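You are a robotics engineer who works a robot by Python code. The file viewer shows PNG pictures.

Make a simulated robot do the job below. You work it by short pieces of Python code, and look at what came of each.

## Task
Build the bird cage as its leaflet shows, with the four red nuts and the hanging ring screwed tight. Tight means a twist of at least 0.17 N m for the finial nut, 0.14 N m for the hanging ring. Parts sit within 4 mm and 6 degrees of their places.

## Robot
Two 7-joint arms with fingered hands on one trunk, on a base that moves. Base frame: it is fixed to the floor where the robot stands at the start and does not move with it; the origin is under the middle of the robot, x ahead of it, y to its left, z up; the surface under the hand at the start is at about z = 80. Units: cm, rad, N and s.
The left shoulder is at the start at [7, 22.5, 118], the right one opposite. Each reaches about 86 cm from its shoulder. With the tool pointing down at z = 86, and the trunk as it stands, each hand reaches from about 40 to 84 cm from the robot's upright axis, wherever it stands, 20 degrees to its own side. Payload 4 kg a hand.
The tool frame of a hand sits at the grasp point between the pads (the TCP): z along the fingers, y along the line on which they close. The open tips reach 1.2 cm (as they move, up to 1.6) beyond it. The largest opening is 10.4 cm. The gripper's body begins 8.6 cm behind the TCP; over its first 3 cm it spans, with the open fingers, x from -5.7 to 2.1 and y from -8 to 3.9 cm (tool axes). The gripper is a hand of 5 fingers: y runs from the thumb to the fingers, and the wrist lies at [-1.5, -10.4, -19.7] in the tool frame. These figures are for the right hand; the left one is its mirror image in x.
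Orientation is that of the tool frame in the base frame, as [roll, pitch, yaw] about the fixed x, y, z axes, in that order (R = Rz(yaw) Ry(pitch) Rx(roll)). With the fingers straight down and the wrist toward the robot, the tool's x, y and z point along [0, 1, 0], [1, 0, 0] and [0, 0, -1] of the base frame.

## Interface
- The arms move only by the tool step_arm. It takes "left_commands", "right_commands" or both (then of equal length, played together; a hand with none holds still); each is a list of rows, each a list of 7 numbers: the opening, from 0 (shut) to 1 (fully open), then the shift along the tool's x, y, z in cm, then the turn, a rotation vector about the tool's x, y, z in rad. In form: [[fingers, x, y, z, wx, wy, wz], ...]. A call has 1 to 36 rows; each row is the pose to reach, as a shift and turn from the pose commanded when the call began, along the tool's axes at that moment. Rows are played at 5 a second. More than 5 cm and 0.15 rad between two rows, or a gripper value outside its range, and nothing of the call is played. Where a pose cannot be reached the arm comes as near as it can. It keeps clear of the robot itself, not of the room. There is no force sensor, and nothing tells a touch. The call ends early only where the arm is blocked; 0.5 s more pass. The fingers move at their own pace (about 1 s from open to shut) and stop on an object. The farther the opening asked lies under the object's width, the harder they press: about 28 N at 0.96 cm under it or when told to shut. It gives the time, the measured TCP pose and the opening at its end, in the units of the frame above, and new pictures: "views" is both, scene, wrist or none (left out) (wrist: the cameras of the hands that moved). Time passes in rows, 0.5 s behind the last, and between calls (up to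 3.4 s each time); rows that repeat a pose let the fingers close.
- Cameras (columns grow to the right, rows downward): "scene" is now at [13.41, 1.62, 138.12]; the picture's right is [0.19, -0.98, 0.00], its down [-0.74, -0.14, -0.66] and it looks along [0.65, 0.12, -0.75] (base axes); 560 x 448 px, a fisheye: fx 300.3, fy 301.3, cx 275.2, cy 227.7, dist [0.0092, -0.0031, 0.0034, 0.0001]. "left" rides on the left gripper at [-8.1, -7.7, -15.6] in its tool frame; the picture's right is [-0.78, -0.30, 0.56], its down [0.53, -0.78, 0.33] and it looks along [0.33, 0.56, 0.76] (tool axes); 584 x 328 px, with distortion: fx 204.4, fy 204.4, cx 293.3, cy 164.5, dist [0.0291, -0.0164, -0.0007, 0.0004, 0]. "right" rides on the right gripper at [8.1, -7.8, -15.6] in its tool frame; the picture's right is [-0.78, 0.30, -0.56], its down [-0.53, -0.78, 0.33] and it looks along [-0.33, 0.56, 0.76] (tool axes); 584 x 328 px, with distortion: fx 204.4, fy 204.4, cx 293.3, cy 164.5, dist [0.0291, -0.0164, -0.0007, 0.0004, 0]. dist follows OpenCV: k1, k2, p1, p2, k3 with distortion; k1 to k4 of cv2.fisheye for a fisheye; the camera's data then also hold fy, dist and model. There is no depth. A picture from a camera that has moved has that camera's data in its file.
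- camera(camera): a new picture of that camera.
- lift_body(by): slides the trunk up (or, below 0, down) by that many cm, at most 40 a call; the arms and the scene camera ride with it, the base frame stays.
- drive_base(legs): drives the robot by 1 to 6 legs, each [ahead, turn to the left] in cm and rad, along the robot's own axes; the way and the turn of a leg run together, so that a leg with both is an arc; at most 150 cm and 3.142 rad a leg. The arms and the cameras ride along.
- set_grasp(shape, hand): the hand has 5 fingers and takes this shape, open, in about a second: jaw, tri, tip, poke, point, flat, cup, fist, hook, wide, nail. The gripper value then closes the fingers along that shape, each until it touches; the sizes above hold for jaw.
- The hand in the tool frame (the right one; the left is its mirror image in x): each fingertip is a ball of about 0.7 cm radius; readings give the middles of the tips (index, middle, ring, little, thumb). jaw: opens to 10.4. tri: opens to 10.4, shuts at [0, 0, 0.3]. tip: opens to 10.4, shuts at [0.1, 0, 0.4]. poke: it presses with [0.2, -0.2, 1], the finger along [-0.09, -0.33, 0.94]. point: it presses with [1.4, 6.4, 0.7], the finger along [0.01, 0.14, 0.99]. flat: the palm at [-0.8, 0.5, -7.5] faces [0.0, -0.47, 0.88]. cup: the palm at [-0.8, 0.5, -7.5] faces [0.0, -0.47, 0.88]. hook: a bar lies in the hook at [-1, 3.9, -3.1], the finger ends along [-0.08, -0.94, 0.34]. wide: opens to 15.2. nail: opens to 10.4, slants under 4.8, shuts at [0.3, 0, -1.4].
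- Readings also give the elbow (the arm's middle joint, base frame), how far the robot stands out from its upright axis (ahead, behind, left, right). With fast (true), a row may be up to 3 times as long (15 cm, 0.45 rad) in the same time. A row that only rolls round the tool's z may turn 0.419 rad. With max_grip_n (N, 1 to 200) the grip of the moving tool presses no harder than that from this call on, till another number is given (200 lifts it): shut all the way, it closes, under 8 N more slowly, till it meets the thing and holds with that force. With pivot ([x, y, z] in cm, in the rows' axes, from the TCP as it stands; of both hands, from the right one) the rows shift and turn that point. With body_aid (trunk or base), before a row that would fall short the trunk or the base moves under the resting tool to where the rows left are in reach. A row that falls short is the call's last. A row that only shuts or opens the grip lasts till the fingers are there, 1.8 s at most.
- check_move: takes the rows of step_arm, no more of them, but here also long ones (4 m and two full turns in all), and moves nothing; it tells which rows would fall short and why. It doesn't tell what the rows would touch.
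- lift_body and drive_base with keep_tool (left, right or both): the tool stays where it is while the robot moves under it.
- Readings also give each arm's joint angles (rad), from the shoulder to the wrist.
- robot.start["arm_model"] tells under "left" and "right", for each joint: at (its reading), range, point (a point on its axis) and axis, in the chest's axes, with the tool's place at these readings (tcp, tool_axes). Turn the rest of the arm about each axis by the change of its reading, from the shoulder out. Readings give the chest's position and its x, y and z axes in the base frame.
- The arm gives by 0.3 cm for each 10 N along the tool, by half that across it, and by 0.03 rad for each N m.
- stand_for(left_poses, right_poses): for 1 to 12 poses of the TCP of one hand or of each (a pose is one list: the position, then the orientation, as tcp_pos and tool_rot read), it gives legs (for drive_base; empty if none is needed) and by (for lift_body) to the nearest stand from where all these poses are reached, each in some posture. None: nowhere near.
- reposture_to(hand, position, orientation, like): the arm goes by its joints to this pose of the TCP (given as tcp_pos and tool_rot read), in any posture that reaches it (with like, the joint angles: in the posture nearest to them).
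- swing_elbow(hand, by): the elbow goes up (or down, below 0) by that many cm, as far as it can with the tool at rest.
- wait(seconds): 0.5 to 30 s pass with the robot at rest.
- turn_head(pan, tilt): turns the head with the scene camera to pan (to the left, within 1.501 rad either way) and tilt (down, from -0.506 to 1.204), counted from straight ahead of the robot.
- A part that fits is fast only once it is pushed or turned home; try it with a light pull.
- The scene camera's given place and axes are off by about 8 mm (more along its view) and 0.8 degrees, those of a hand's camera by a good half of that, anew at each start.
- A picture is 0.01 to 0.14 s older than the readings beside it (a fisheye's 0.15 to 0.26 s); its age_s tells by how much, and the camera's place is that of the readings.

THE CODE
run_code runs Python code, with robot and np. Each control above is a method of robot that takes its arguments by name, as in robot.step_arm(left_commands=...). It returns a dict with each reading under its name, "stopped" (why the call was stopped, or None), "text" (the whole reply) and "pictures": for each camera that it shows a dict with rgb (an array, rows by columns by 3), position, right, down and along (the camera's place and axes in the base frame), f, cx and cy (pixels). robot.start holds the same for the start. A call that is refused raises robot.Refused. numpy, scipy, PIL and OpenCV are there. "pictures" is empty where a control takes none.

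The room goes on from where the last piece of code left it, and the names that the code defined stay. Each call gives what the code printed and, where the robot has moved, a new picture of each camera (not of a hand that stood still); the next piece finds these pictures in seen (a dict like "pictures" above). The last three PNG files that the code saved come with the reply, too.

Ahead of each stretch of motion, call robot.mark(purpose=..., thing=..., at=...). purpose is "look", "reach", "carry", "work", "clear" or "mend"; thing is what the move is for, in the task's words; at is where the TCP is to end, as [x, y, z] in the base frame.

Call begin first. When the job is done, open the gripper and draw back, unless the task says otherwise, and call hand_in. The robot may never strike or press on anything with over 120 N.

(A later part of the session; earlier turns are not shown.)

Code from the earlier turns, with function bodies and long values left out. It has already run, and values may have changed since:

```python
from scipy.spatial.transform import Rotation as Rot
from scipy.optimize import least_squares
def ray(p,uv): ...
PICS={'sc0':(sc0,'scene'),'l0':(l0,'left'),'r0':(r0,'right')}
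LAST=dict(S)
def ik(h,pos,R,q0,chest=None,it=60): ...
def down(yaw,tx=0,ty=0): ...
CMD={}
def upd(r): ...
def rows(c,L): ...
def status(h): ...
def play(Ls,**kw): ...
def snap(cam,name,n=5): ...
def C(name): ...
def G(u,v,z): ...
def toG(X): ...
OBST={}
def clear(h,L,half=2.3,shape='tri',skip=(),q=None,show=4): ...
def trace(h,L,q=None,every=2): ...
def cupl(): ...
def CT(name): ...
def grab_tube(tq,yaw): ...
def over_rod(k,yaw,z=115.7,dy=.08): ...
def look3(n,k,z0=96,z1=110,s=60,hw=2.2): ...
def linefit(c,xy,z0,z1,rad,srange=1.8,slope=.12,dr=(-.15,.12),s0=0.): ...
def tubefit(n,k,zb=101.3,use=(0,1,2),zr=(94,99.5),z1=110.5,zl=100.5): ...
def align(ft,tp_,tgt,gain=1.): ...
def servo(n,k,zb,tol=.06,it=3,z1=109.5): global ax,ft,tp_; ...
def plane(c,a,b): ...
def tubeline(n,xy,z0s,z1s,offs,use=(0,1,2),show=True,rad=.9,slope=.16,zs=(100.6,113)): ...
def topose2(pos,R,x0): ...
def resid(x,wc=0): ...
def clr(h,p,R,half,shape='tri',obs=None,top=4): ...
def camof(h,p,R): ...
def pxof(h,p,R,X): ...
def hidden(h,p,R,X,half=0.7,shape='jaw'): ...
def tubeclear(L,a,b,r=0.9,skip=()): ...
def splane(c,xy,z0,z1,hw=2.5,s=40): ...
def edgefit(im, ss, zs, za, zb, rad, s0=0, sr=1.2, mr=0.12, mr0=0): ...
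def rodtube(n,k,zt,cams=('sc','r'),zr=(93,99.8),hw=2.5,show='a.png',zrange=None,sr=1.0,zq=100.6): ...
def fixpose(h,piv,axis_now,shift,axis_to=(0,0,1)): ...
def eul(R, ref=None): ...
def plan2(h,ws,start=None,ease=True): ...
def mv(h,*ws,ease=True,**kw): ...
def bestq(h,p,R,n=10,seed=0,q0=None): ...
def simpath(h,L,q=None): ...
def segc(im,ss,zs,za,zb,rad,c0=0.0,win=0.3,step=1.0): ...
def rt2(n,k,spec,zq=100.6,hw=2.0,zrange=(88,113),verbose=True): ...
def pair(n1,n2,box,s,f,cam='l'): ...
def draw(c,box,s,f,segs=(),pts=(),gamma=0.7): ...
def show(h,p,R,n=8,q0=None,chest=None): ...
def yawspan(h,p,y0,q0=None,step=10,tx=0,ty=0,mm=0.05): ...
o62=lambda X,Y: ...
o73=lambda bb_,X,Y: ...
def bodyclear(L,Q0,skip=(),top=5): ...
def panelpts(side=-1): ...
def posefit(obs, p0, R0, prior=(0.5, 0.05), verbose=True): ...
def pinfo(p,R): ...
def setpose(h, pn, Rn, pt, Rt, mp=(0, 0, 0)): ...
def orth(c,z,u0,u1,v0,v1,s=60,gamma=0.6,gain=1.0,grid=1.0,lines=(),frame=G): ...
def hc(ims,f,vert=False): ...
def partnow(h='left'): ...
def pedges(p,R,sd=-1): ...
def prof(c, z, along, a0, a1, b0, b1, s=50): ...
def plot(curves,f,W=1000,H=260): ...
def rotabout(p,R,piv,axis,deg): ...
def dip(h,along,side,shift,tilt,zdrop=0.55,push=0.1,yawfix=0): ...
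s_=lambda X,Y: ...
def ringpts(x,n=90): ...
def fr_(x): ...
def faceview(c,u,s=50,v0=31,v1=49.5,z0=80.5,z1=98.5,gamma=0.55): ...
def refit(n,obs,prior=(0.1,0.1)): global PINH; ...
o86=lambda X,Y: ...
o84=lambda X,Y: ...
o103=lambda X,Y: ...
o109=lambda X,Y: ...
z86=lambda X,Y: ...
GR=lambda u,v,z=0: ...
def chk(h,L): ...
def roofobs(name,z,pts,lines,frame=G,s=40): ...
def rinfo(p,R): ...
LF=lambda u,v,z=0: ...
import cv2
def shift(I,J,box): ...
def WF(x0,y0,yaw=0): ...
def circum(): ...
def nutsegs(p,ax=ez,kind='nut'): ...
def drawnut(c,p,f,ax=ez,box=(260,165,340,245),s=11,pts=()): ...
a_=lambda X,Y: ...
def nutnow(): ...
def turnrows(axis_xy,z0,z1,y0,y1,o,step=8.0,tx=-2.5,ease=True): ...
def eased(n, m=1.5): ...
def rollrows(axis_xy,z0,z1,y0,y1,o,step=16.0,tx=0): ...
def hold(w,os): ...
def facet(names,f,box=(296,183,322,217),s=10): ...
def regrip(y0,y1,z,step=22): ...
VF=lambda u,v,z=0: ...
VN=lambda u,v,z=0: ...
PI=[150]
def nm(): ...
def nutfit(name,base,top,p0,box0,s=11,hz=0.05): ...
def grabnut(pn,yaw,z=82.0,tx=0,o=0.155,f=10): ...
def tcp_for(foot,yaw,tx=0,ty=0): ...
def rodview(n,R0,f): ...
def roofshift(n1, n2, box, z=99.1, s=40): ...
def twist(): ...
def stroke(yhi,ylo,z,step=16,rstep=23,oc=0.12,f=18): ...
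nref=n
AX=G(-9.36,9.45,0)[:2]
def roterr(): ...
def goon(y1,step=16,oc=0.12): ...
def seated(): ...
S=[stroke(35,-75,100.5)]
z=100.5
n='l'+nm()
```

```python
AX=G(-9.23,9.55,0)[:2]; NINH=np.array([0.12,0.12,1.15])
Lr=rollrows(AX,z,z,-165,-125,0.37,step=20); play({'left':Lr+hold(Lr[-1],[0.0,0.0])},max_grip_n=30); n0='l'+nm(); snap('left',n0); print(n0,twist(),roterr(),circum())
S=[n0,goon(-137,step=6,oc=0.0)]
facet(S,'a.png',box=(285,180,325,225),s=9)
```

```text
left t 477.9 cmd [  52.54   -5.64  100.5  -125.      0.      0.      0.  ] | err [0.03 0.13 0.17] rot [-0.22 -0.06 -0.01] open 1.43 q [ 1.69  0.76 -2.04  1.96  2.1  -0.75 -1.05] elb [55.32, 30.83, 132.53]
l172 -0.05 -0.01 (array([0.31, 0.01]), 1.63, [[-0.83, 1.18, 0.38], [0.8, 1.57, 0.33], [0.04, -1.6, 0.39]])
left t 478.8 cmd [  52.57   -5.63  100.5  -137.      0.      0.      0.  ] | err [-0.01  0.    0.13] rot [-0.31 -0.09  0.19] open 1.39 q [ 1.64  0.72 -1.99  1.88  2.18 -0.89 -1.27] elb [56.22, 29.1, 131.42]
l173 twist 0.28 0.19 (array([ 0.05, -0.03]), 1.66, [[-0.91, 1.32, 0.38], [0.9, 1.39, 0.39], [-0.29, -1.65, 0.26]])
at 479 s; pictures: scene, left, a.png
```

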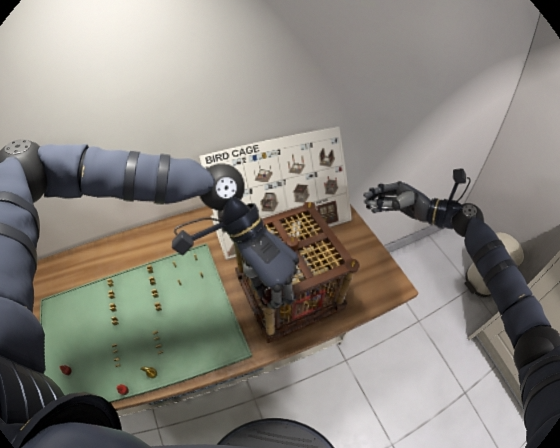

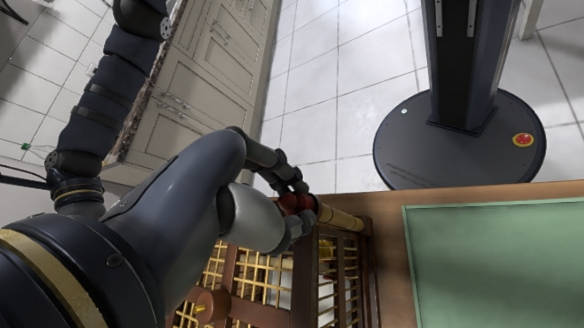

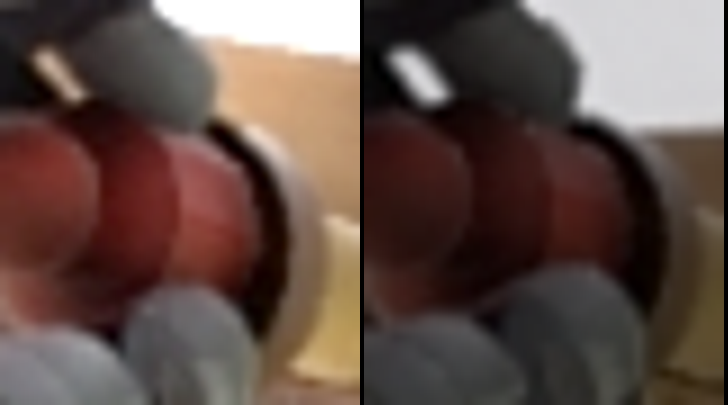

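```python
def camrot(n1,n2,show=False):
    # rotation of the camera between two pictures, from far background (floor, cabinets, table), in base axes, degrees
    c1,c2=CT(n1),CT(n2); g=lambda c:cv2.createCLAHE(2.0,(4,4)).apply(cv2.cvtColor(c['rgb'],cv2.COLOR_RGB2GRAY)); a,b=g(c1),g(c2)
    m=np.full(a.shape,255,np.uint8); cv2.fillPoly(m,[np.array([(0,200),(90,190),(200,115),(260,115),(320,170),(335,240),(290,275),(200,328),(0,328)])],0)
    P=cv2.goodFeaturesToTrack(a,400,0.01,6,mask=m); Q,st,_=cv2.calcOpticalFlowPyrLK(a,b,P,None,winSize=(15,15),maxLevel=2); P2,_,_=cv2.calcOpticalFlowPyrLK(b,a,Q,None,winSize=(15,15),maxLevel=2)
    ok=(st[:,0]==1)&(np.linalg.norm(P2-P,axis=2)[:,0]<0.15); P,Q=P[ok,0],Q[ok,0]
    d1=np.array([ray(c1,p) for p in P]); d2=np.array([ray(c2,q) for q in Q]); o=np.array(c1['position'])
    # depth: table if the ray hits it, else floor or 250 cm
    t=np.where(d1[:,2]<-0.05,(80.8-o[2])/np.minimum(d1[:,2],-0.05),1e3); X=o+d1*t[:,None]; Gx=np.array([toG(x) for x in X])
    tab=(Gx[:,0]>-12.5)&(Gx[:,0]<35)&(Gx[:,1]>-22)&(Gx[:,1]<90); 
    cage=np.zeros(len(P),bool)
    for zz in (82,88,94,100):
        Y=o+d1*((zz-o[2])/np.minimum(d1[:,2],-0.05))[:,None]; Gy=np.array([toG(x) for x in Y]); cage|=(np.abs(Gy[:,:2]).max(1)<12.5)
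    t=np.where(tab,t,np.minimum(250,o[2]/np.maximum(-d1[:,2],0.05))); X=o+d1*t[:,None]; k=~cage
    o2=np.array(c2['position'])
    def f(x):
        D=X[k]-(o2+x[3:]); D/=np.linalg.norm(D,axis=1)[:,None]; return np.r_[((D-Rot.from_rotvec(x[:3]).apply(d2[k]))*204).ravel(),x[3:]*0.5]
    s=least_squares(f,np.zeros(6),loss='soft_l1',f_scale=0.15)
    rv=s.x[:3]; w=PICS[n2][0]['cmd']['left']; dT=s.x[3:]+np.cross(rv,w[:3]-o2)
    print(n1,n2,'pts',k.sum(),(k&tab).sum(),'rot',np.degrees(rv).round(2),'tcp shift',dT.round(2),'med res',np.median(np.abs(s.fun)).round(2))
    return np.degrees(rv),dT
for a,b in (('l156','l155'),('l171','l170'),('l135','l134'),('l132','l131'),('l141','l142'),('l164','l165')): camrot(a,b)
```

```text
l156 l155 pts 235 101 rot [-0.24 -0.09  0.67] tcp shift [0.13 0.19 0.01] med res 0.1
l171 l170 pts 227 13 rot [-0.03  0.05  0.23] tcp shift [-0.07  0.19 -0.06] med res 0.08
l135 l134 pts 276 107 rot [-0.29 -0.09  0.03] tcp shift [-0.02  0.03  0.04] med res 0.05
l132 l131 pts 285 100 rot [-0.38 -0.17 -0.05] tcp shift [ 0.03 -0.02  0.23] med res 0.07
l141 l142 pts 80 36 rot [ 0.17  0.01 -0.23] tcp shift [ 0.02 -0.02 -0.12] med res 0.04
l164 l165 pts 134 53 rot [ 0.16 -0.06 -0.22] tcp shift [-0.1   0.02  0.02] med res 0.03
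at 479 s; pictures: none, as the robot has not moved
```

```python
S.append(goon(-151,step=6,oc=0.0))
facet(S,'a.png',box=(285,180,325,225),s=8)
```

```text
left t 480.1 cmd [  52.61   -5.64  100.5  -151.      0.      0.      0.  ] | err [-0.23  0.24  0.11] rot [0.02 0.44 0.04] open 1.41 q [ 1.6   0.65 -1.93  1.79  2.21 -1.08 -1.48] elb [56.78, 27.12, 130.58]
l174 twist 0.96 0.04 (array([ 0.41, -0.13]), 1.61, [[-0.1, 1.4, 0.41], [1.18, 1.29, 0.35], [-0.42, -1.51, 0.21]])
at 480 s; pictures: scene, left, a.png
```

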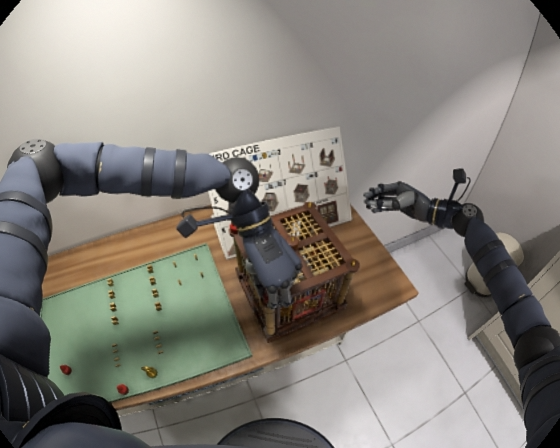

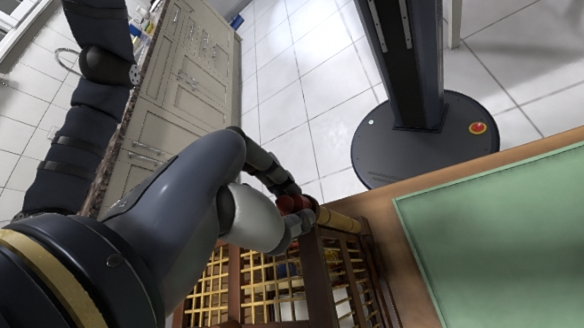

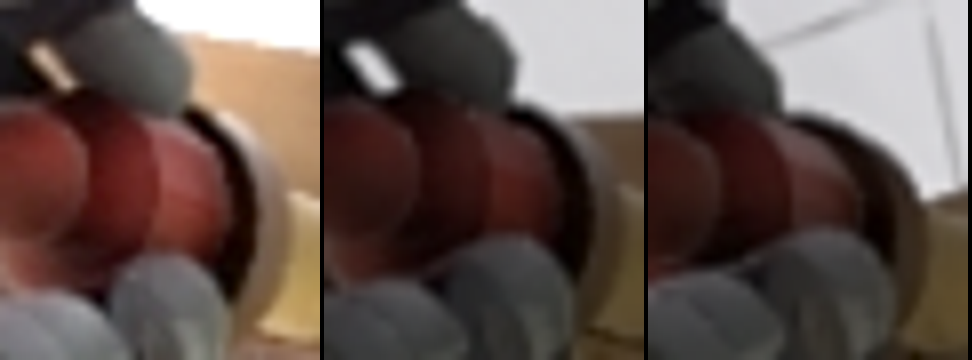

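```python
def release(o=0.37):
    a='l'+str(PI[0]); mv('left',dict(o=o,n=1),ease=False); b='l'+nm(); snap('left',b); rv,_=camrot(b,a); print('torque',round(np.radians(rv[2])/0.03,2),'tips',LAST['left_fingertips']); return b
n=release()
hc([orth(CT(k),99.25,-13,-5,5,13,62,0.5,1.3,0.5) for k in ('l171',n)],'b.png')
hc([orth(CT(k),81.5,-16,0,4,20,30,0.5,1.3,1) for k in ('l171',n)],'c.png')
```

```text
left t 481.6 cmd [  52.61   -5.64  100.5  -151.      0.      0.      0.37] | err [0.06 0.12 0.1 ] rot [-0.03  0.29 -0.02] open 3.9 q [ 1.6   0.65 -1.93  1.78  2.21 -1.08 -1.48] elb [56.81, 27.04, 130.44]
l175 l174 pts 255 10 rot [ 0.04  0.29 -0.05] tcp shift [-0.14  0.14 -0.23] med res 0.07
torque -0.03 tips [[-0.89, 2.62, 0.42], [0.91, 2.49, 0.4], [2.52, -0.71, -5.76], [3.65, -0.8, -6.31], [0.01, -2.83, 0.27]]
at 482 s; pictures: scene, left, b.png, c.png
```

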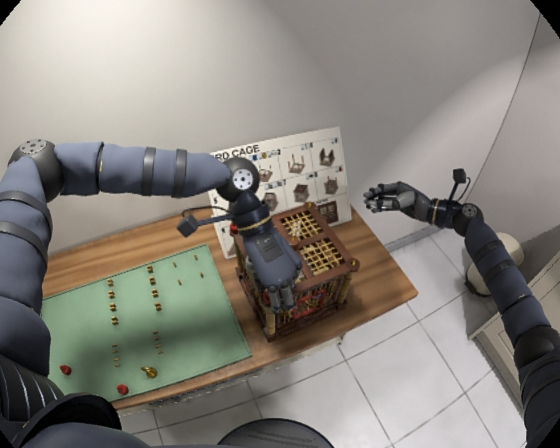

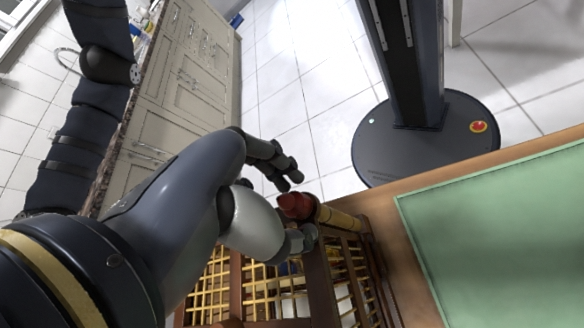

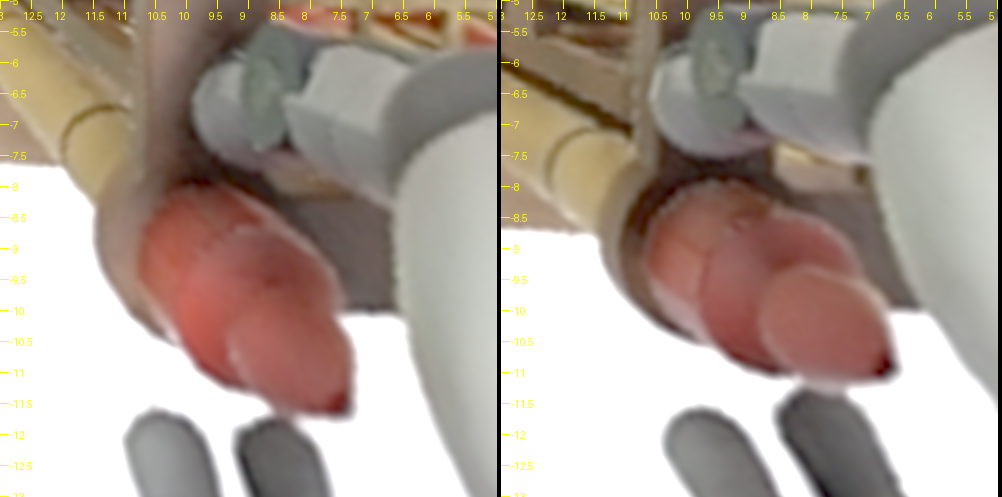

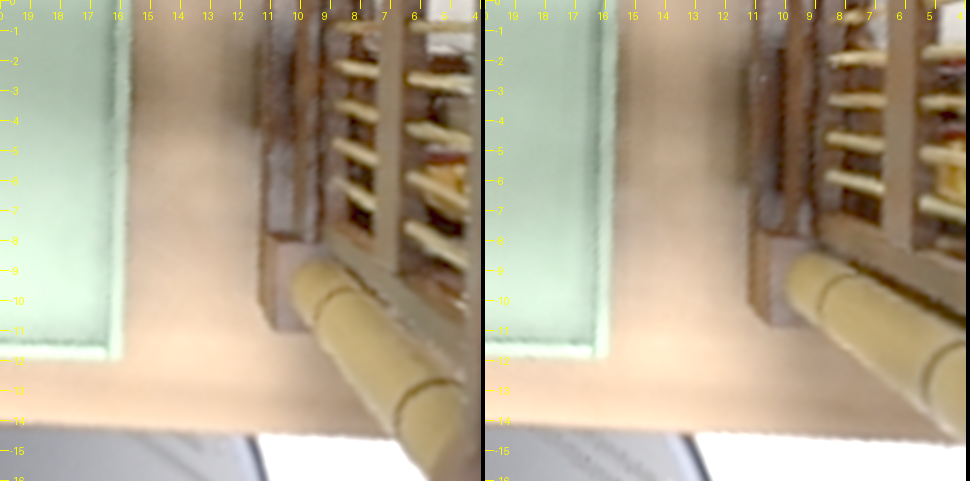

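```python
OBST['nutNL']=(G(-9.15,9.5,99.5),G(-9.15,9.5,102.4),1.25)
N1=np.array([43.4,48.95,82.0])
L0=plan2('left',[dict(z=105.3,o=0.39,n=2)],ease=False)
L1=plan2('left',[dict(p=G(-7,20,104),yaw=-148,v=4.3),dict(p=G(-3,42,95),v=4.3,yaw=-135),dict(p=N1+[0.5,-2,8],v=4.3,yaw=-120),dict(p=N1+[0,0,4.4],v=3)],start=L0[-1])
L=L0+L1+plan2('left',[dict(p=N1)],start=L1[-1]); print(len(L)); chk('left',L); clear('left',L[2:],half=2.8,skip=('n1',)); trace('left',L,every=3)
```

```text
19
every row is in reach
left fingertips at the last pose, as now bent (base frame): [[41.4, 47.3, 81.7], [43.0, 46.4, 81.7], [46.0, 48.4, 87.8], [47.1, 47.9, 88.4], [44.9, 51.5, 81.8]]
ik err 0.0 margin 0.16 q [ 0.84  1.55 -2.03  1.21  2.66 -1.1  -2.84] elbow [ 36.14  48.65 128.22] [('nutNL', 1.9, 0, (1.0, 3.0, 0.0)), ('rodNL', 3.9, 0, (1.0, 3.0, 0.0)), ('roof', 4.9, 0, (1.0, 3.0, 0.0)), ('onNL', 5.7, 0, (1.0, 3.0, 0.0))]
0 [  52.61   -5.64  102.9  -151.  ] [ 1.59  0.67 -1.84  1.8   2.19 -1.14 -1.43] 0.0 [ 56.58  27.56 130.57]
3 [  51.5     2.42  104.2  -148.58] [ 1.51  0.95 -1.7   1.99  2.1  -1.25 -1.4 ] 0.0 [ 52.49  35.98 128.95]
6 [  49.71   13.91  100.28 -142.63] [ 1.33  1.33 -1.66  2.1   2.03 -1.26 -1.58] 0.0 [ 43.6   44.85 128.07]
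9 [  47.86   25.23   95.75 -135.88] [ 1.14  1.61 -1.67  2.02  2.04 -1.21 -1.9 ] 0.0 [ 35.39  48.99 130.14]
12 [  45.75   36.92   92.5  -127.49] [ 1.01  1.78 -1.74  1.8   2.18 -1.17 -2.26] 0.0 [ 30.78  50.07 132.83]
15 [  43.8    47.24   88.69 -120.38] [ 0.99  1.75 -1.93  1.45  2.41 -1.18 -2.61] 0.0 [ 31.2   50.03 132.26]
18 [  43.4    48.95   82.   -120.  ] [ 0.81  1.55 -2.    1.21  2.66 -1.1  -2.84] 0.0 [ 36.12  48.66 128.21]
at 482 s; pictures: scene
```

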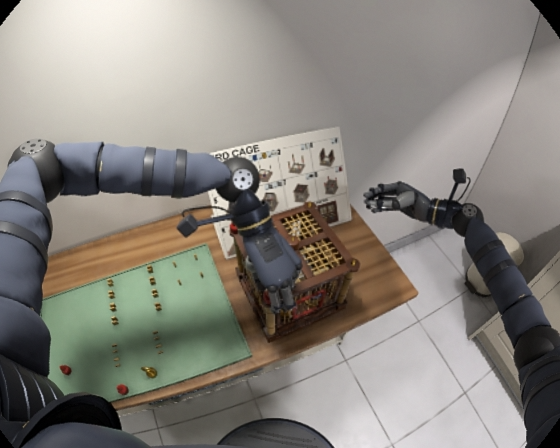

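```python
L1=plan2('left',[dict(p=G(-7,20,104),yaw=-145,v=4.3),dict(p=G(-3,42,95),v=4.3,yaw=-125),dict(p=N1+[0.5,-2,8],v=4.3,yaw=-106),dict(p=N1+[0,0,4.4],v=3,yaw=-105)],start=L0[-1])
robot.mark(purpose='clear',thing='red nut',at=[52.6,-5.6,105.3]); play({'left':L0})
robot.mark(purpose='reach',thing='red nut',at=[43.4,48.95,82.0]); play({'left':L1}); n='l'+nm(); snap('left',n); snap('scene','sc'+n[1:]); print(n)
drawnut(CT(n),np.array([43.4,48.95,80.85]),'a.png',box=(285,175,365,255))
hc([orth(C(k),99.2,-13,13,-13,13,20,0.6,1.1,1) for k in ('sc124','sc'+n[1:])],'b.png')
```

```text
left t 482.5 cmd [  52.61   -5.64  105.3  -151.      0.      0.      0.39] | err [0.08 0.15 0.18] rot [-0.07  0.13  0.15] open 4.03 q [ 1.67  0.67 -1.88  1.82  2.25 -1.14 -1.43] elb [56.63, 27.59, 133.08]
left t 485.9 cmd [  43.4    48.95   86.4  -105.      0.      0.      0.39] | err [0.13 0.24 0.07] rot [-0.23 -0.06 -0.13] open 4.05 q [ 1.69  1.84 -2.54  1.31  2.39 -1.2  -2.48] elb [27.95, 50.37, 128.55]
l176
at 486 s; pictures: scene, left, a.png, b.png
```

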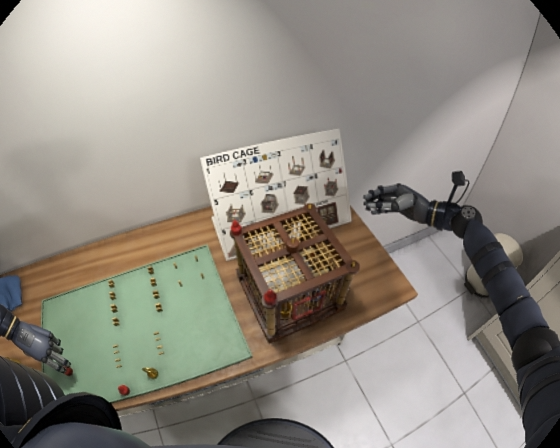

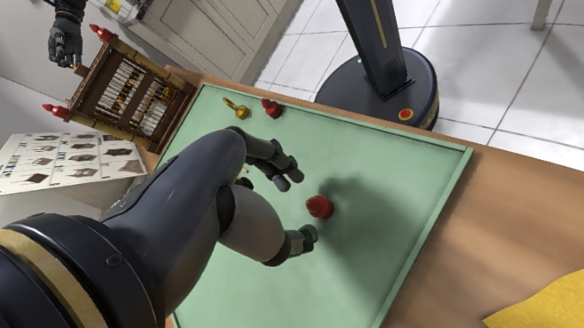

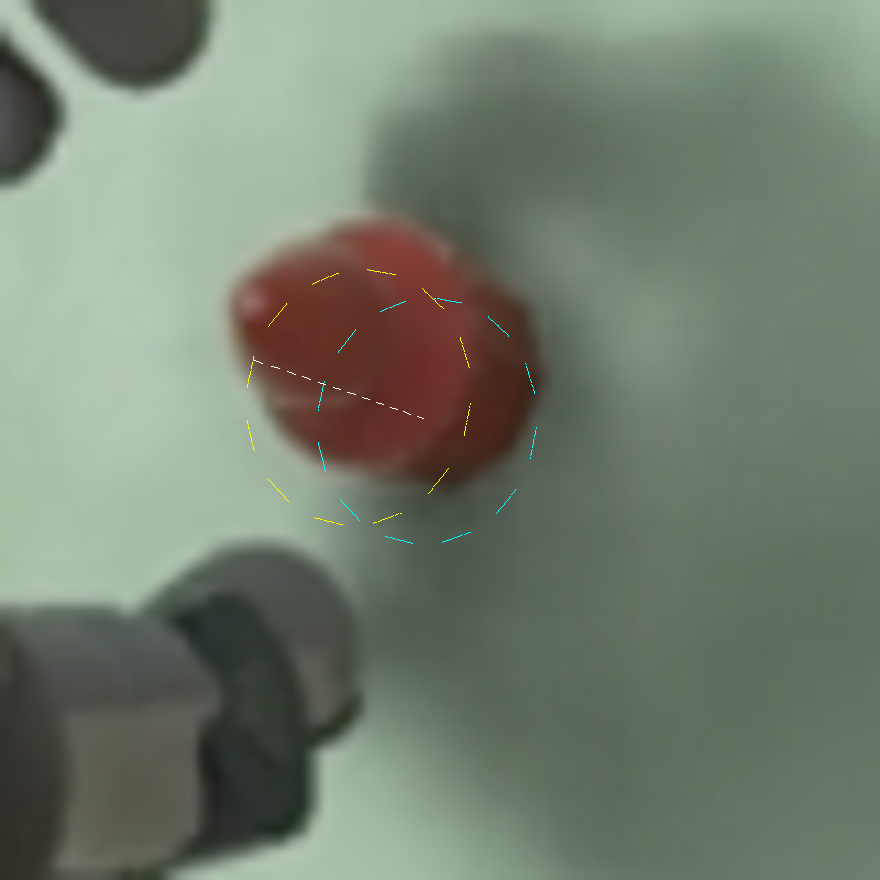

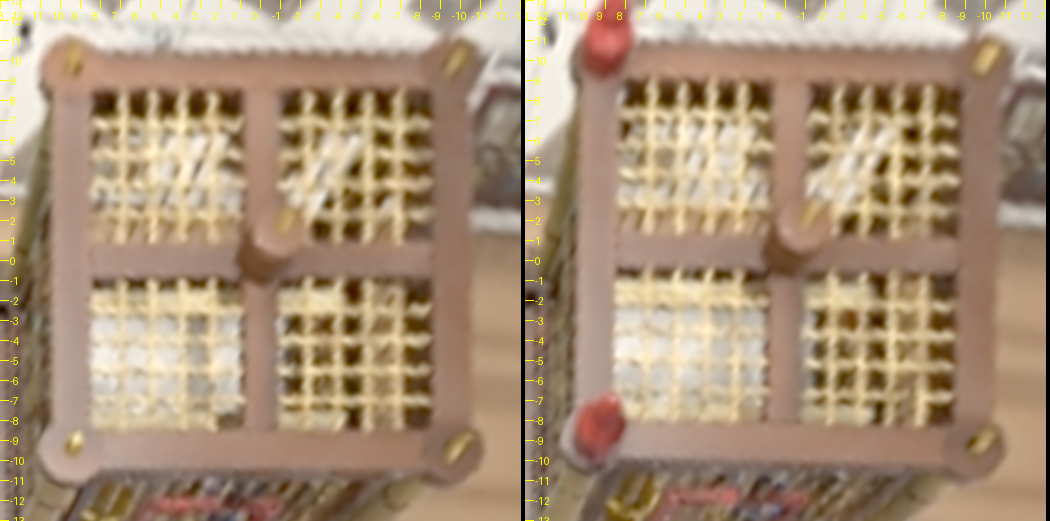

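```python
draw(CT(n),(30,10,210,150),5.5,'b.png',gamma=0.6)
pn=nutfit(n,((525,300),(545,378),(520,455),(452,491)),((385,213),(448,250),(476,335),(440,425),(370,470),(290,440)),(43.2,48.5,80.85),(285,175))
n=grabnut(pn,-105); w=CMD['left']; pn=w[:3]+down(*w[3:6])@np.array([0.1,0.1,1.15]); drawnut(CT(n),pn,'a.png'); print(n,pn)
OBST.pop('n1',None); NINH=np.array([0.1,0.05,1.15])
RD_=G(-9.35,-9.5,100.55); YH=55
pe=tcp_for(RD_+[0,0,2.7],YH)
L=plan2('left',[dict(z=83.2,n=1),dict(z=87,n=1.3),dict(p=G(2,45,95),v=4.2,yaw=-75,w=8.2),dict(p=G(2,24,105.5),v=4.2,yaw=-35,w=8.2),dict(p=G(-1,8,106.8),v=4,yaw=0,w=8.2),dict(p=G(-8,-7,106),v=4,yaw=38,w=8.2),dict(p=pe,yaw=YH,v=2.5,w=8.2)])
print(len(L)); Lx=L+plan2('left',[dict(z=100.6,n=1),dict(yaw=-60,w=40),dict(yaw=-185,w=40)],start=L[-1],ease=False); print(len(Lx)); chk('left',Lx); clear('left',L,half=1.7); trace('left',L,every=3)
```

```text
fit [42.99 48.62 80.86] axis [  0.   0. 100.] rms 0.33614338480948663
left t 486.7 cmd [  42.91   48.78   82.   -105.      0.      0.      0.15] | err [0.04 0.08 0.51] rot [-0.12 -0.09 -0.13] open 3.81 q [ 1.31  1.58 -2.58  1.22  2.88 -1.03 -2.8 ] elb [35.16, 49.4, 129.42]
(array([0.07, 0.05]), 2.73, [[-0.91, 2.6, 0.35], [0.78, 2.69, 0.48], [0.0, -2.68, 0.28]])
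l177 [42.98 48.66 80.85]
24
32
every row is in reach
left fingertips at the last pose, as now bent (base frame): [[56.3, -22.8, 100.6], [56.0, -24.5, 100.6], [59.2, -26.5, 106.5], [59.2, -27.6, 107.1], [61.5, -24.2, 100.7]]
ik err 0.16 margin 0.01 q [ 1.5  -0.23 -1.72  1.12  1.23 -1.98  2.58] elbow [ 52.43  -0.88 128.78] [('rodNR', 2.8, 23, (0.0, -2.0, 0.0)), ('boss', 3.6, 18, (-1.0, 2.0, 0.0)), ('roof', 4.1, 23, (1.0, 2.0, 0.0)), ('onNR', 4.8, 23, (0.0, -2.0, 0.0))]
0 [  42.91   48.78   83.65 -105.  ] [ 1.2   1.62 -2.41  1.25  2.81 -1.04 -2.74] 0.0 [ 34.12  49.38 130.12]
3 [ 45.74  42.93  89.69 -94.92] [ 1.21  1.84 -2.1   1.59  2.5  -0.97 -2.25] 0.0 [ 27.99  50.49 132.92]
6 [ 50.7   32.5   94.52 -76.8 ] [ 1.17  1.89 -1.88  1.95  2.3  -0.68 -1.59] 0.0 [ 27.04  50.48 134.06]
9 [ 54.65  21.97  99.98 -56.01] [ 0.91  1.81 -1.46  2.27  1.54 -0.43 -0.31] 0.0 [ 30.49  49.98 135.18]
12 [ 58.19  11.34 105.12 -34.37] [ 1.04  1.47 -1.29  2.43  0.87 -0.97  0.85] 0.0 [ 39.54  47.26 129.11]
15 [ 60.11   0.16 106.42 -10.19] [ 1.14  0.87 -1.3   2.32  0.68 -1.65  1.45] 0.0 [ 52.23  34.25 122.34]
18 [ 60.24 -10.7  106.5   14.26] [ 1.3   0.37 -1.45  1.97  0.75 -1.99  1.96] 0.0 [ 57.13  18.19 123.04]
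21 [ 59.27 -20.6  105.79  38.7 ] [ 1.48 -0.04 -1.64  1.45  1.07 -1.99  2.4 ] 0.0 [ 55.35   4.56 128.17]
23 [ 58.86 -23.9  104.4   55.  ] [ 1.5  -0.23 -1.72  1.12  1.23 -1.98  2.58] 0.0 [ 52.43  -0.88 128.78]
at 487 s; pictures: scene, left, b.png, a.png
```

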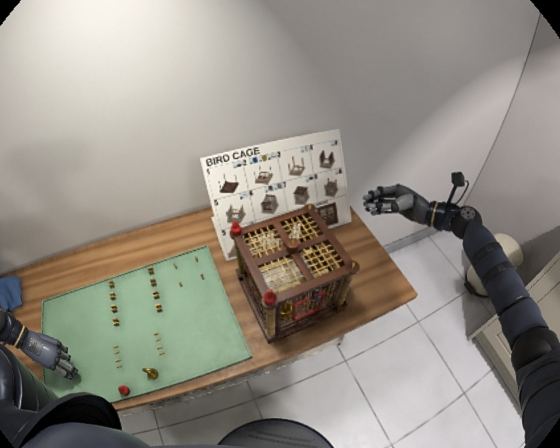

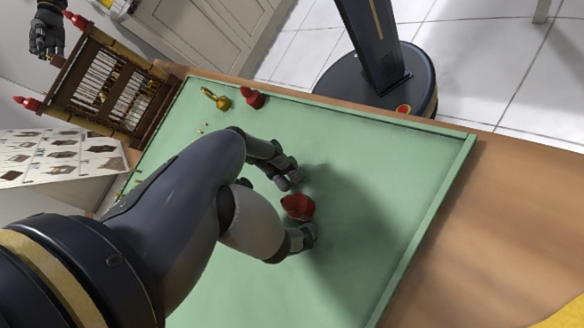

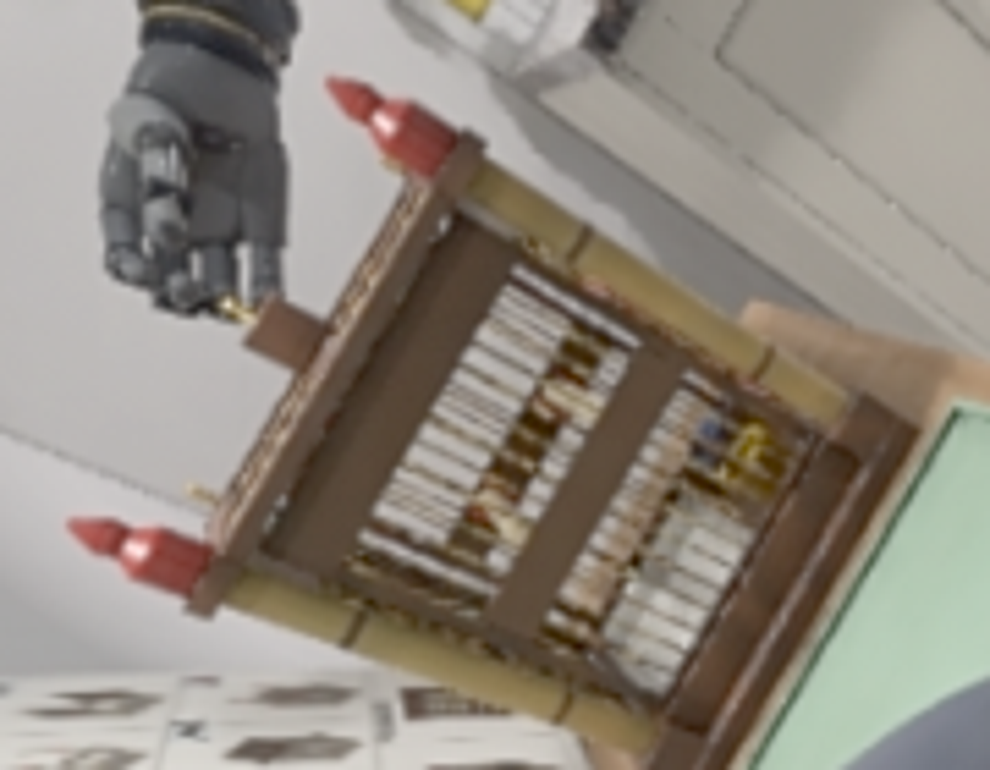

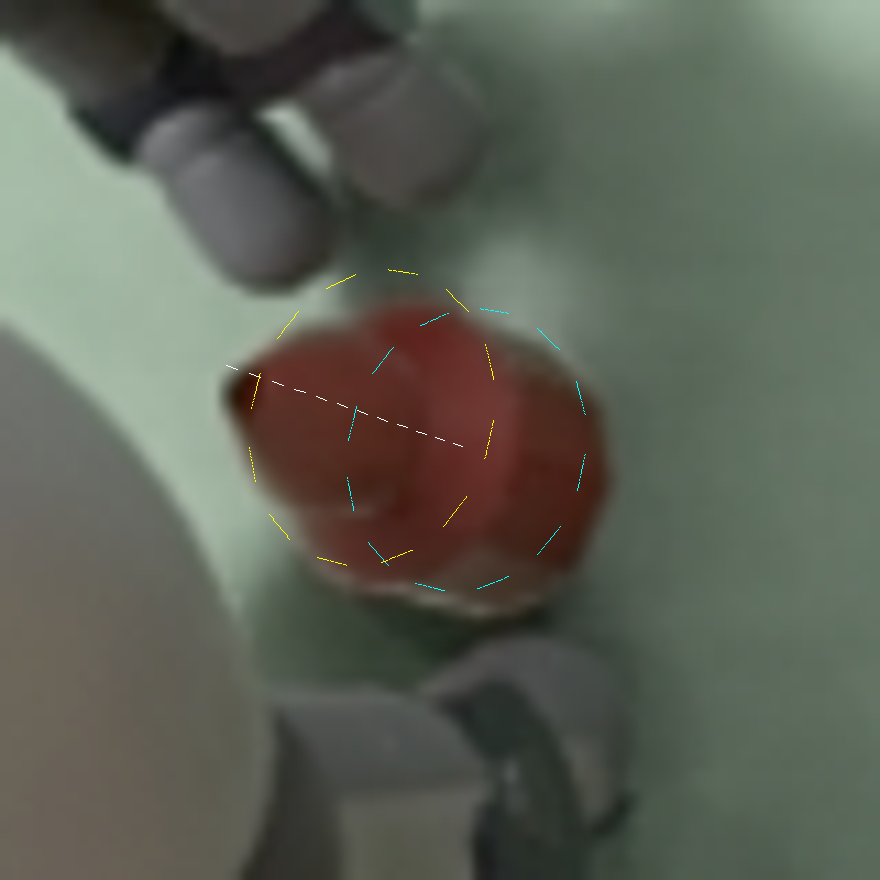

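```python
print(LAST['text'][:900]); print(LAST.get('stopped'))
q=np.array(LAST['left_joint angles'])
for yw in (-105,-95,-85,-75,-60):
    L=[np.r_[42.91,48.78,82.0,yw,0,0,0.37]]; print(yw,ik('left',L[0][:3],down(yw),q)[0].round(2),ik('left',L[0][:3],down(yw),q)[3].round(2)); chk('left',L)
```

```text
time_s: 486.7
left_tcp_pos: [42.95, 48.86, 82.51]
left_tool_rot: [3.14, -0.002, -0.264]
left_opening: 3.81
left_shape: tri
left_fingertips: [[-0.91, 2.6, 0.35], [0.78, 2.69, 0.48], [2.45, -0.68, -5.55], [3.55, -0.78, -6.12], [0.0, -2.68, 0.28]]
left_joint angles: [1.311, 1.58, -2.581, 1.22, 2.885, -1.031, -2.8]
left_elbow: [35.16, 49.4, 129.42]
left hand out of reach, approached as far as the arm can: row 3 (row 3: joint 3, 5 at its end (1 is at the shoulder); short by 0.5 cm and 0.0 rad)
right_tcp_pos: [70.95, -30.17, 105.55]
right_tool_rot: [-2.475, -1.29, 0.786]
right_opening: 1.08
right_shape: jaw
right_fingertips: [[0.67, 1.3, 0.41], [-1.11, 1.35, 0.46], [-2.7, 1.45, 0.04], [-4.21, 1.6, -1.17], [-0.03, -1.36, 0.35]]
right_joint angles: [0.792, 0.546, -0.761, 1.129, -1.082, 0.827, -2.892]
right_elbow: [27.68, -46.98, 112.28]
left joints allow a turn about the tool's z of: [1.047, 0.0
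None
-105 [ 0.16  1.56 -1.44  1.2   2.85 -1.03 -2.81] 0.01
every row is in reach
left fingertips at the last pose, as now bent (base frame): [[41.4, 46.6, 82.2], [43.1, 46.1, 82.2], [45.6, 48.9, 88.1], [46.7, 48.7, 88.7], [43.7, 51.5, 82.3]]
-95 [ 0.23  1.57 -1.57  1.2   2.85 -1.   -2.79] 0.01
left hand would fall short: row 1 (row 1: joint 3, 5 at its end (1 is at the shoulder); short by 0.2 cm and 0.105 rad; another posture of the arm reaches the last pose; with body_aid the robot looks for a place from which the rows are in reach)
left fingertips at the last pose, as now bent (base frame): [[41.9, 46.4, 82.2], [43.5, 46.1, 82.2], [45.5, 49.3, 88.1], [46.6, 49.3, 88.7], [43.2, 51.6, 82.3]]
-85 [ 0.53  1.59 -1.92  1.21  2.85 -0.97 -2.77] 0.01
left hand would fall short: row 1 (row 1: joint 3, 5 at its end (1 is at the shoulder); short by 0.2 cm and 0.279 rad; another posture of the arm reaches the last pose; with body_aid the robot looks for a place from which the rows are in reach)
left fingertips at the last pose, as now bent (base frame): [[42.3, 46.2, 82.2], [44.0, 46.2, 82.2], [45.4, 49.8, 88.1], [46.5, 50.0, 88.7], [42.8, 51.6, 82.3]]
-75 [ 1.36  1.66 -2.56  1.26  2.85 -0.87 -2.67] 0.01
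left hand would fall short: row 1 (row 1: joint 3, 5 at its end (1 is at the shoulder); short by 0.2 cm and 0.454 rad; another posture of the arm reaches the last pose; with body_aid the robot looks for a place from which the rows are in reach)
left fingertips at the last pose, as now bent (base frame): [[42.8, 46.1, 82.2], [44.5, 46.5, 82.2], [45.2, 50.2, 88.1], [46.3, 50.5, 88.7], [42.3, 51.5, 82.3]]
-60 [ 2.25  2.44 -2.41  1.35  1.82 -1.21 -1.79] 0.13
left hand would fall short: row 1 (row 1: joint 3, 5 at its end (1 is at the shoulder); short by 0.2 cm and 0.733 rad; another posture of the arm reaches the last pose; with body_aid the robot looks for a place from which the rows are in reach)
left fingertips at the last pose, as now bent (base frame): [[43.5, 46.2, 82.2], [45.0, 46.9, 82.2], [44.8, 50.7, 88.1], [45.7, 51.3, 88.7], [41.6, 51.2, 82.3]]
at 487 s; pictures: scene
```

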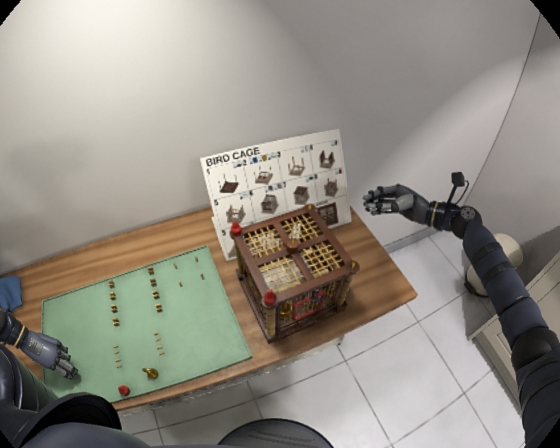

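```python
CMD['left']=np.array([42.91,48.78,82.5,-105,0,0,0.37]); PICS['l177'][0]['cmd']['left']=CMD['left'].copy()
pn=nutfit('l177',((595,395),(610,480),(575,570),(510,610)),((405,298),(480,325),(520,420),(495,520),(385,592),(305,555)),(42.99,48.62,80.85),(260,165))
p=pn-down(-118)@np.array([0.12,0.13,0]); Lg=plan2('left',[dict(p=[p[0],p[1],82.0],yaw=-118,o=0.33,n=2),dict(o=0.155,n=3)],ease=False)
L=plan2('left',[dict(z=83.2,n=1),dict(z=87,n=1.3),dict(p=G(1,52,92),v=4.2,yaw=-108,w=8.2),dict(p=G(3,38,98),v=4.2,yaw=-80,w=8.2),dict(p=G(2,22,105.5),v=4.2,yaw=-40,w=8.2),dict(p=G(-1,8,106.8),v=4,yaw=0,w=8.2),dict(p=G(-8,-7,106),v=4,yaw=38,w=8.2),dict(p=pe,yaw=YH,v=2.5,w=8.2)],start=Lg[-1])
print(len(Lg+L)); chk('left',Lg+L); trace('left',Lg+L,every=3)
```

```text
fit [43.09 48.76 80.87] axis [  0.   0. 100.] rms 0.17930520751201443
31
every row is in reach
left fingertips at the last pose, as now bent (base frame): [[61.0, -22.3, 103.9], [59.7, -21.2, 103.9], [56.3, -23.1, 109.8], [55.4, -22.5, 110.4], [57.2, -26.1, 104.0]]
0 [  42.98   48.85   82.25 -111.5 ] [ 1.09  1.55 -2.36  1.2   2.83 -1.05 -2.84] 0.0 [ 36.22  48.65 129.07]
3 [  43.05   48.93   82.   -118.  ] [ 0.74  1.53 -1.97  1.19  2.72 -1.08 -2.85] 0.0 [ 36.39  48.55 128.57]
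6 [  43.29   48.37   85.82 -117.51] [ 0.66  1.65 -1.78  1.32  2.61 -1.1  -2.75] 0.0 [ 34.32  49.35 131.61]
9 [  47.19   39.6    91.14 -109.37] [ 0.78  1.77 -1.66  1.66  2.45 -1.01 -2.3 ] 0.0 [ 31.81  49.82 134.4 ]
12 [ 52.35  29.4   95.94 -89.61] [ 0.86  1.78 -1.52  1.94  2.32 -0.77 -1.65] 0.0 [ 31.37  49.88 134.71]
15 [ 56.13  19.73 100.61 -66.08] [ 0.79  1.72 -1.27  2.2   1.73 -0.54 -0.56] 0.0 [ 33.35  49.51 133.87]
18 [ 58.69  10.45 104.91 -41.87] [ 0.87  1.44 -1.11  2.38  0.97 -0.93  0.65] 0.0 [ 39.91  46.98 128.06]
21 [ 60.03   1.75 106.23 -17.65] [ 0.99  0.95 -1.13  2.35  0.68 -1.56  1.24] 0.0 [ 49.72  36.94 120.67]
24 [ 60.57  -7.37 106.66   6.57] [ 1.16  0.5  -1.31  2.1   0.63 -1.97  1.73] 0.0 [ 55.73  22.78 119.96]
27 [ 59.55 -17.87 106.15  30.78] [ 1.44  0.08 -1.6   1.63  0.97 -2.    2.29] 0.1 [ 56.59   8.38 127.07]
30 [ 58.86 -23.9  104.4   55.  ] [ 1.5  -0.23 -1.72  1.12  1.23 -1.98  2.58] 0.0 [ 52.43  -0.89 128.8 ]
at 487 s; pictures: scene
```

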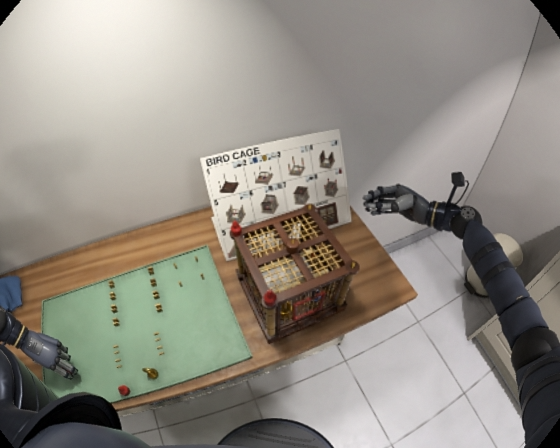

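```python
_play0=play
def play(Ls,**kw):
    n=max(len(L) for L in Ls.values())
    Ls={h:np.r_[L,[L[-1]]*(n-len(L))] if len(L)<n else L for h,L in Ls.items()}
    for i in range(0,n,36):
        a={h+'_commands':rows(CMD[h],L[i:i+36]) for h,L in Ls.items()}
        r=upd(robot.step_arm(**a,**kw))
        for h,L in Ls.items(): CMD[h]=L[i:i+36][-1].copy()
        bad=[l for l in r['text'].split('\n') if 'out of reach' in l or 'short' in l or 'blocked' in l]
        if r.get('stopped') or bad:
            for h in Ls: status(h)
            raise RuntimeError('STOPPED at chunk %d: %s %s'%(i,r.get('stopped'),bad))
    for h in Ls: status(h)
    return r
play({'left':Lg},max_grip_n=10); print(circum()); n='l'+nm(); snap('left',n)
w=CMD['left']; pn=w[:3]+down(*w[3:6])@np.array([0.1,0.1,1.15]); drawnut(CT(n),pn,'a.png'); print(n,pn); chk('left',L)
```

```text
left t 489.6 cmd [  43.05   48.93   82.   -118.      0.      0.      0.15] | err [-0.02  0.14  0.22] rot [-0.05  0.22  0.04] open 2.16 q [ 1.33  1.54 -2.58  1.21  2.73 -1.08 -2.86] elb [36.81, 48.45, 128.69]
(array([-0.02,  0.2 ]), 1.68, [[-0.78, 1.7, 0.33], [0.83, 1.65, 0.33], [-0.12, -1.47, 0.14]])
l178 [43.09 48.79 80.85]
every row is in reach
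left fingertips at the last pose, as now bent (base frame): [[60.4, -23.0, 104.0], [59.0, -22.0, 103.9], [56.3, -23.1, 110.4], [55.4, -22.4, 111.0], [58.0, -25.2, 104.1]]
at 490 s; pictures: scene, left, a.png
```

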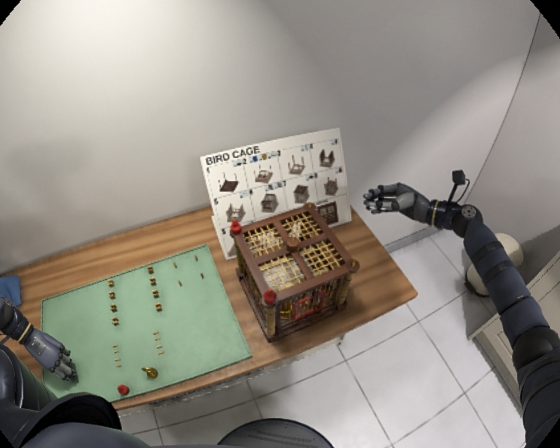

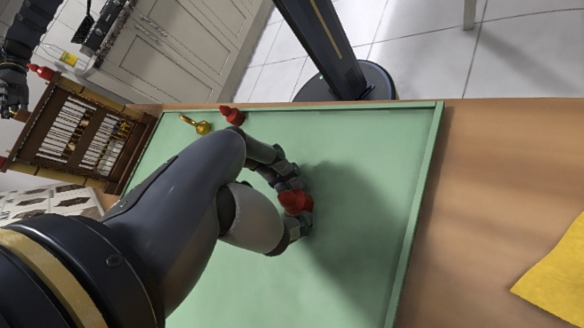

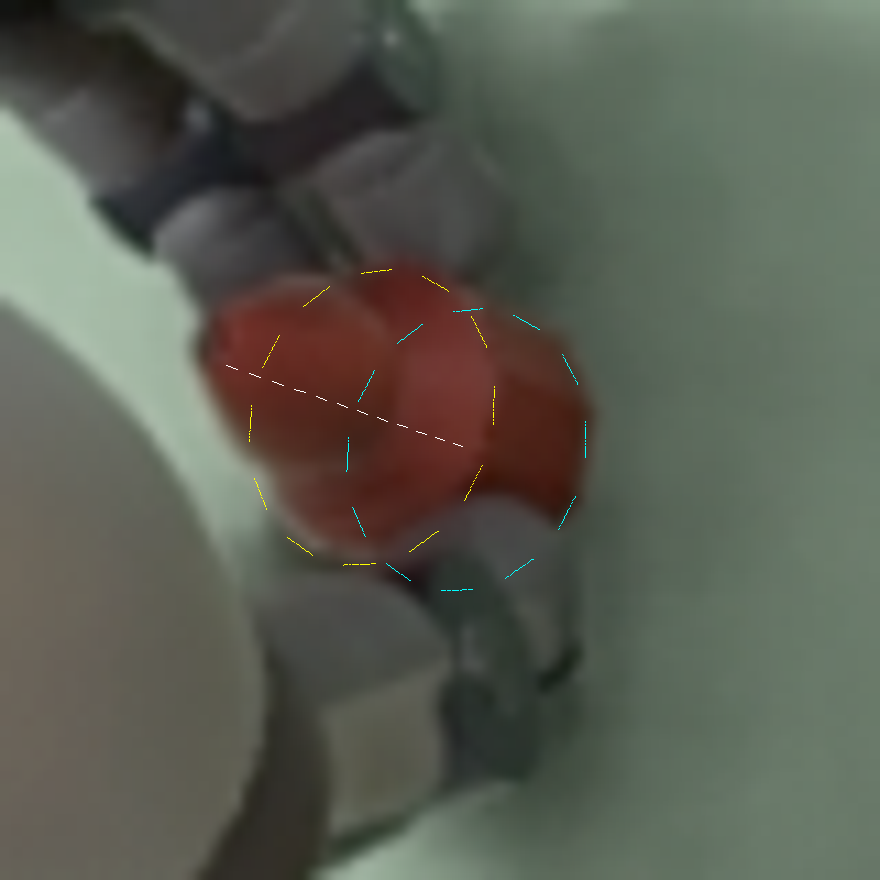

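```python
NINH=np.array([0.07,0.12,1.2])
robot.mark(purpose='carry',thing='red nut',at=[float(x) for x in tcp_for(RD_,YH)])
play({'left':L}); print(circum()); n='l'+nm(); snap('left',n); snap('scene','sc'+n[1:]); c=CT(n); print(n)
pn,ax=nutnow(); drawnut(c,pn,'a.png',ax,box=(265,165,355,245),pts=[(RD_,'rod')]); rodview(n,RD_,'b.png'); print(toG(pn))
```

```text
left t 495.3 cmd [ 58.86 -23.9  104.4   55.     0.     0.     0.15] | err [-0.2  -0.1  -0.03] rot [ 0.49 -0.06 -0.27] open 1.93 q [ 1.5  -0.23 -1.7   1.13  1.22 -2.01  2.57] elb [52.65, -0.78, 127.9]
(array([0.06, 0.21]), 1.64, [[-0.91, 1.53, 0.26], [0.83, 1.65, 0.33], [0.02, -1.43, 0.23]])
l179
cam [-10.88 -20.55 120.14]
[ -9.28  -9.48 103.2 ]
at 495 s; pictures: scene, left, a.png, b.png
```

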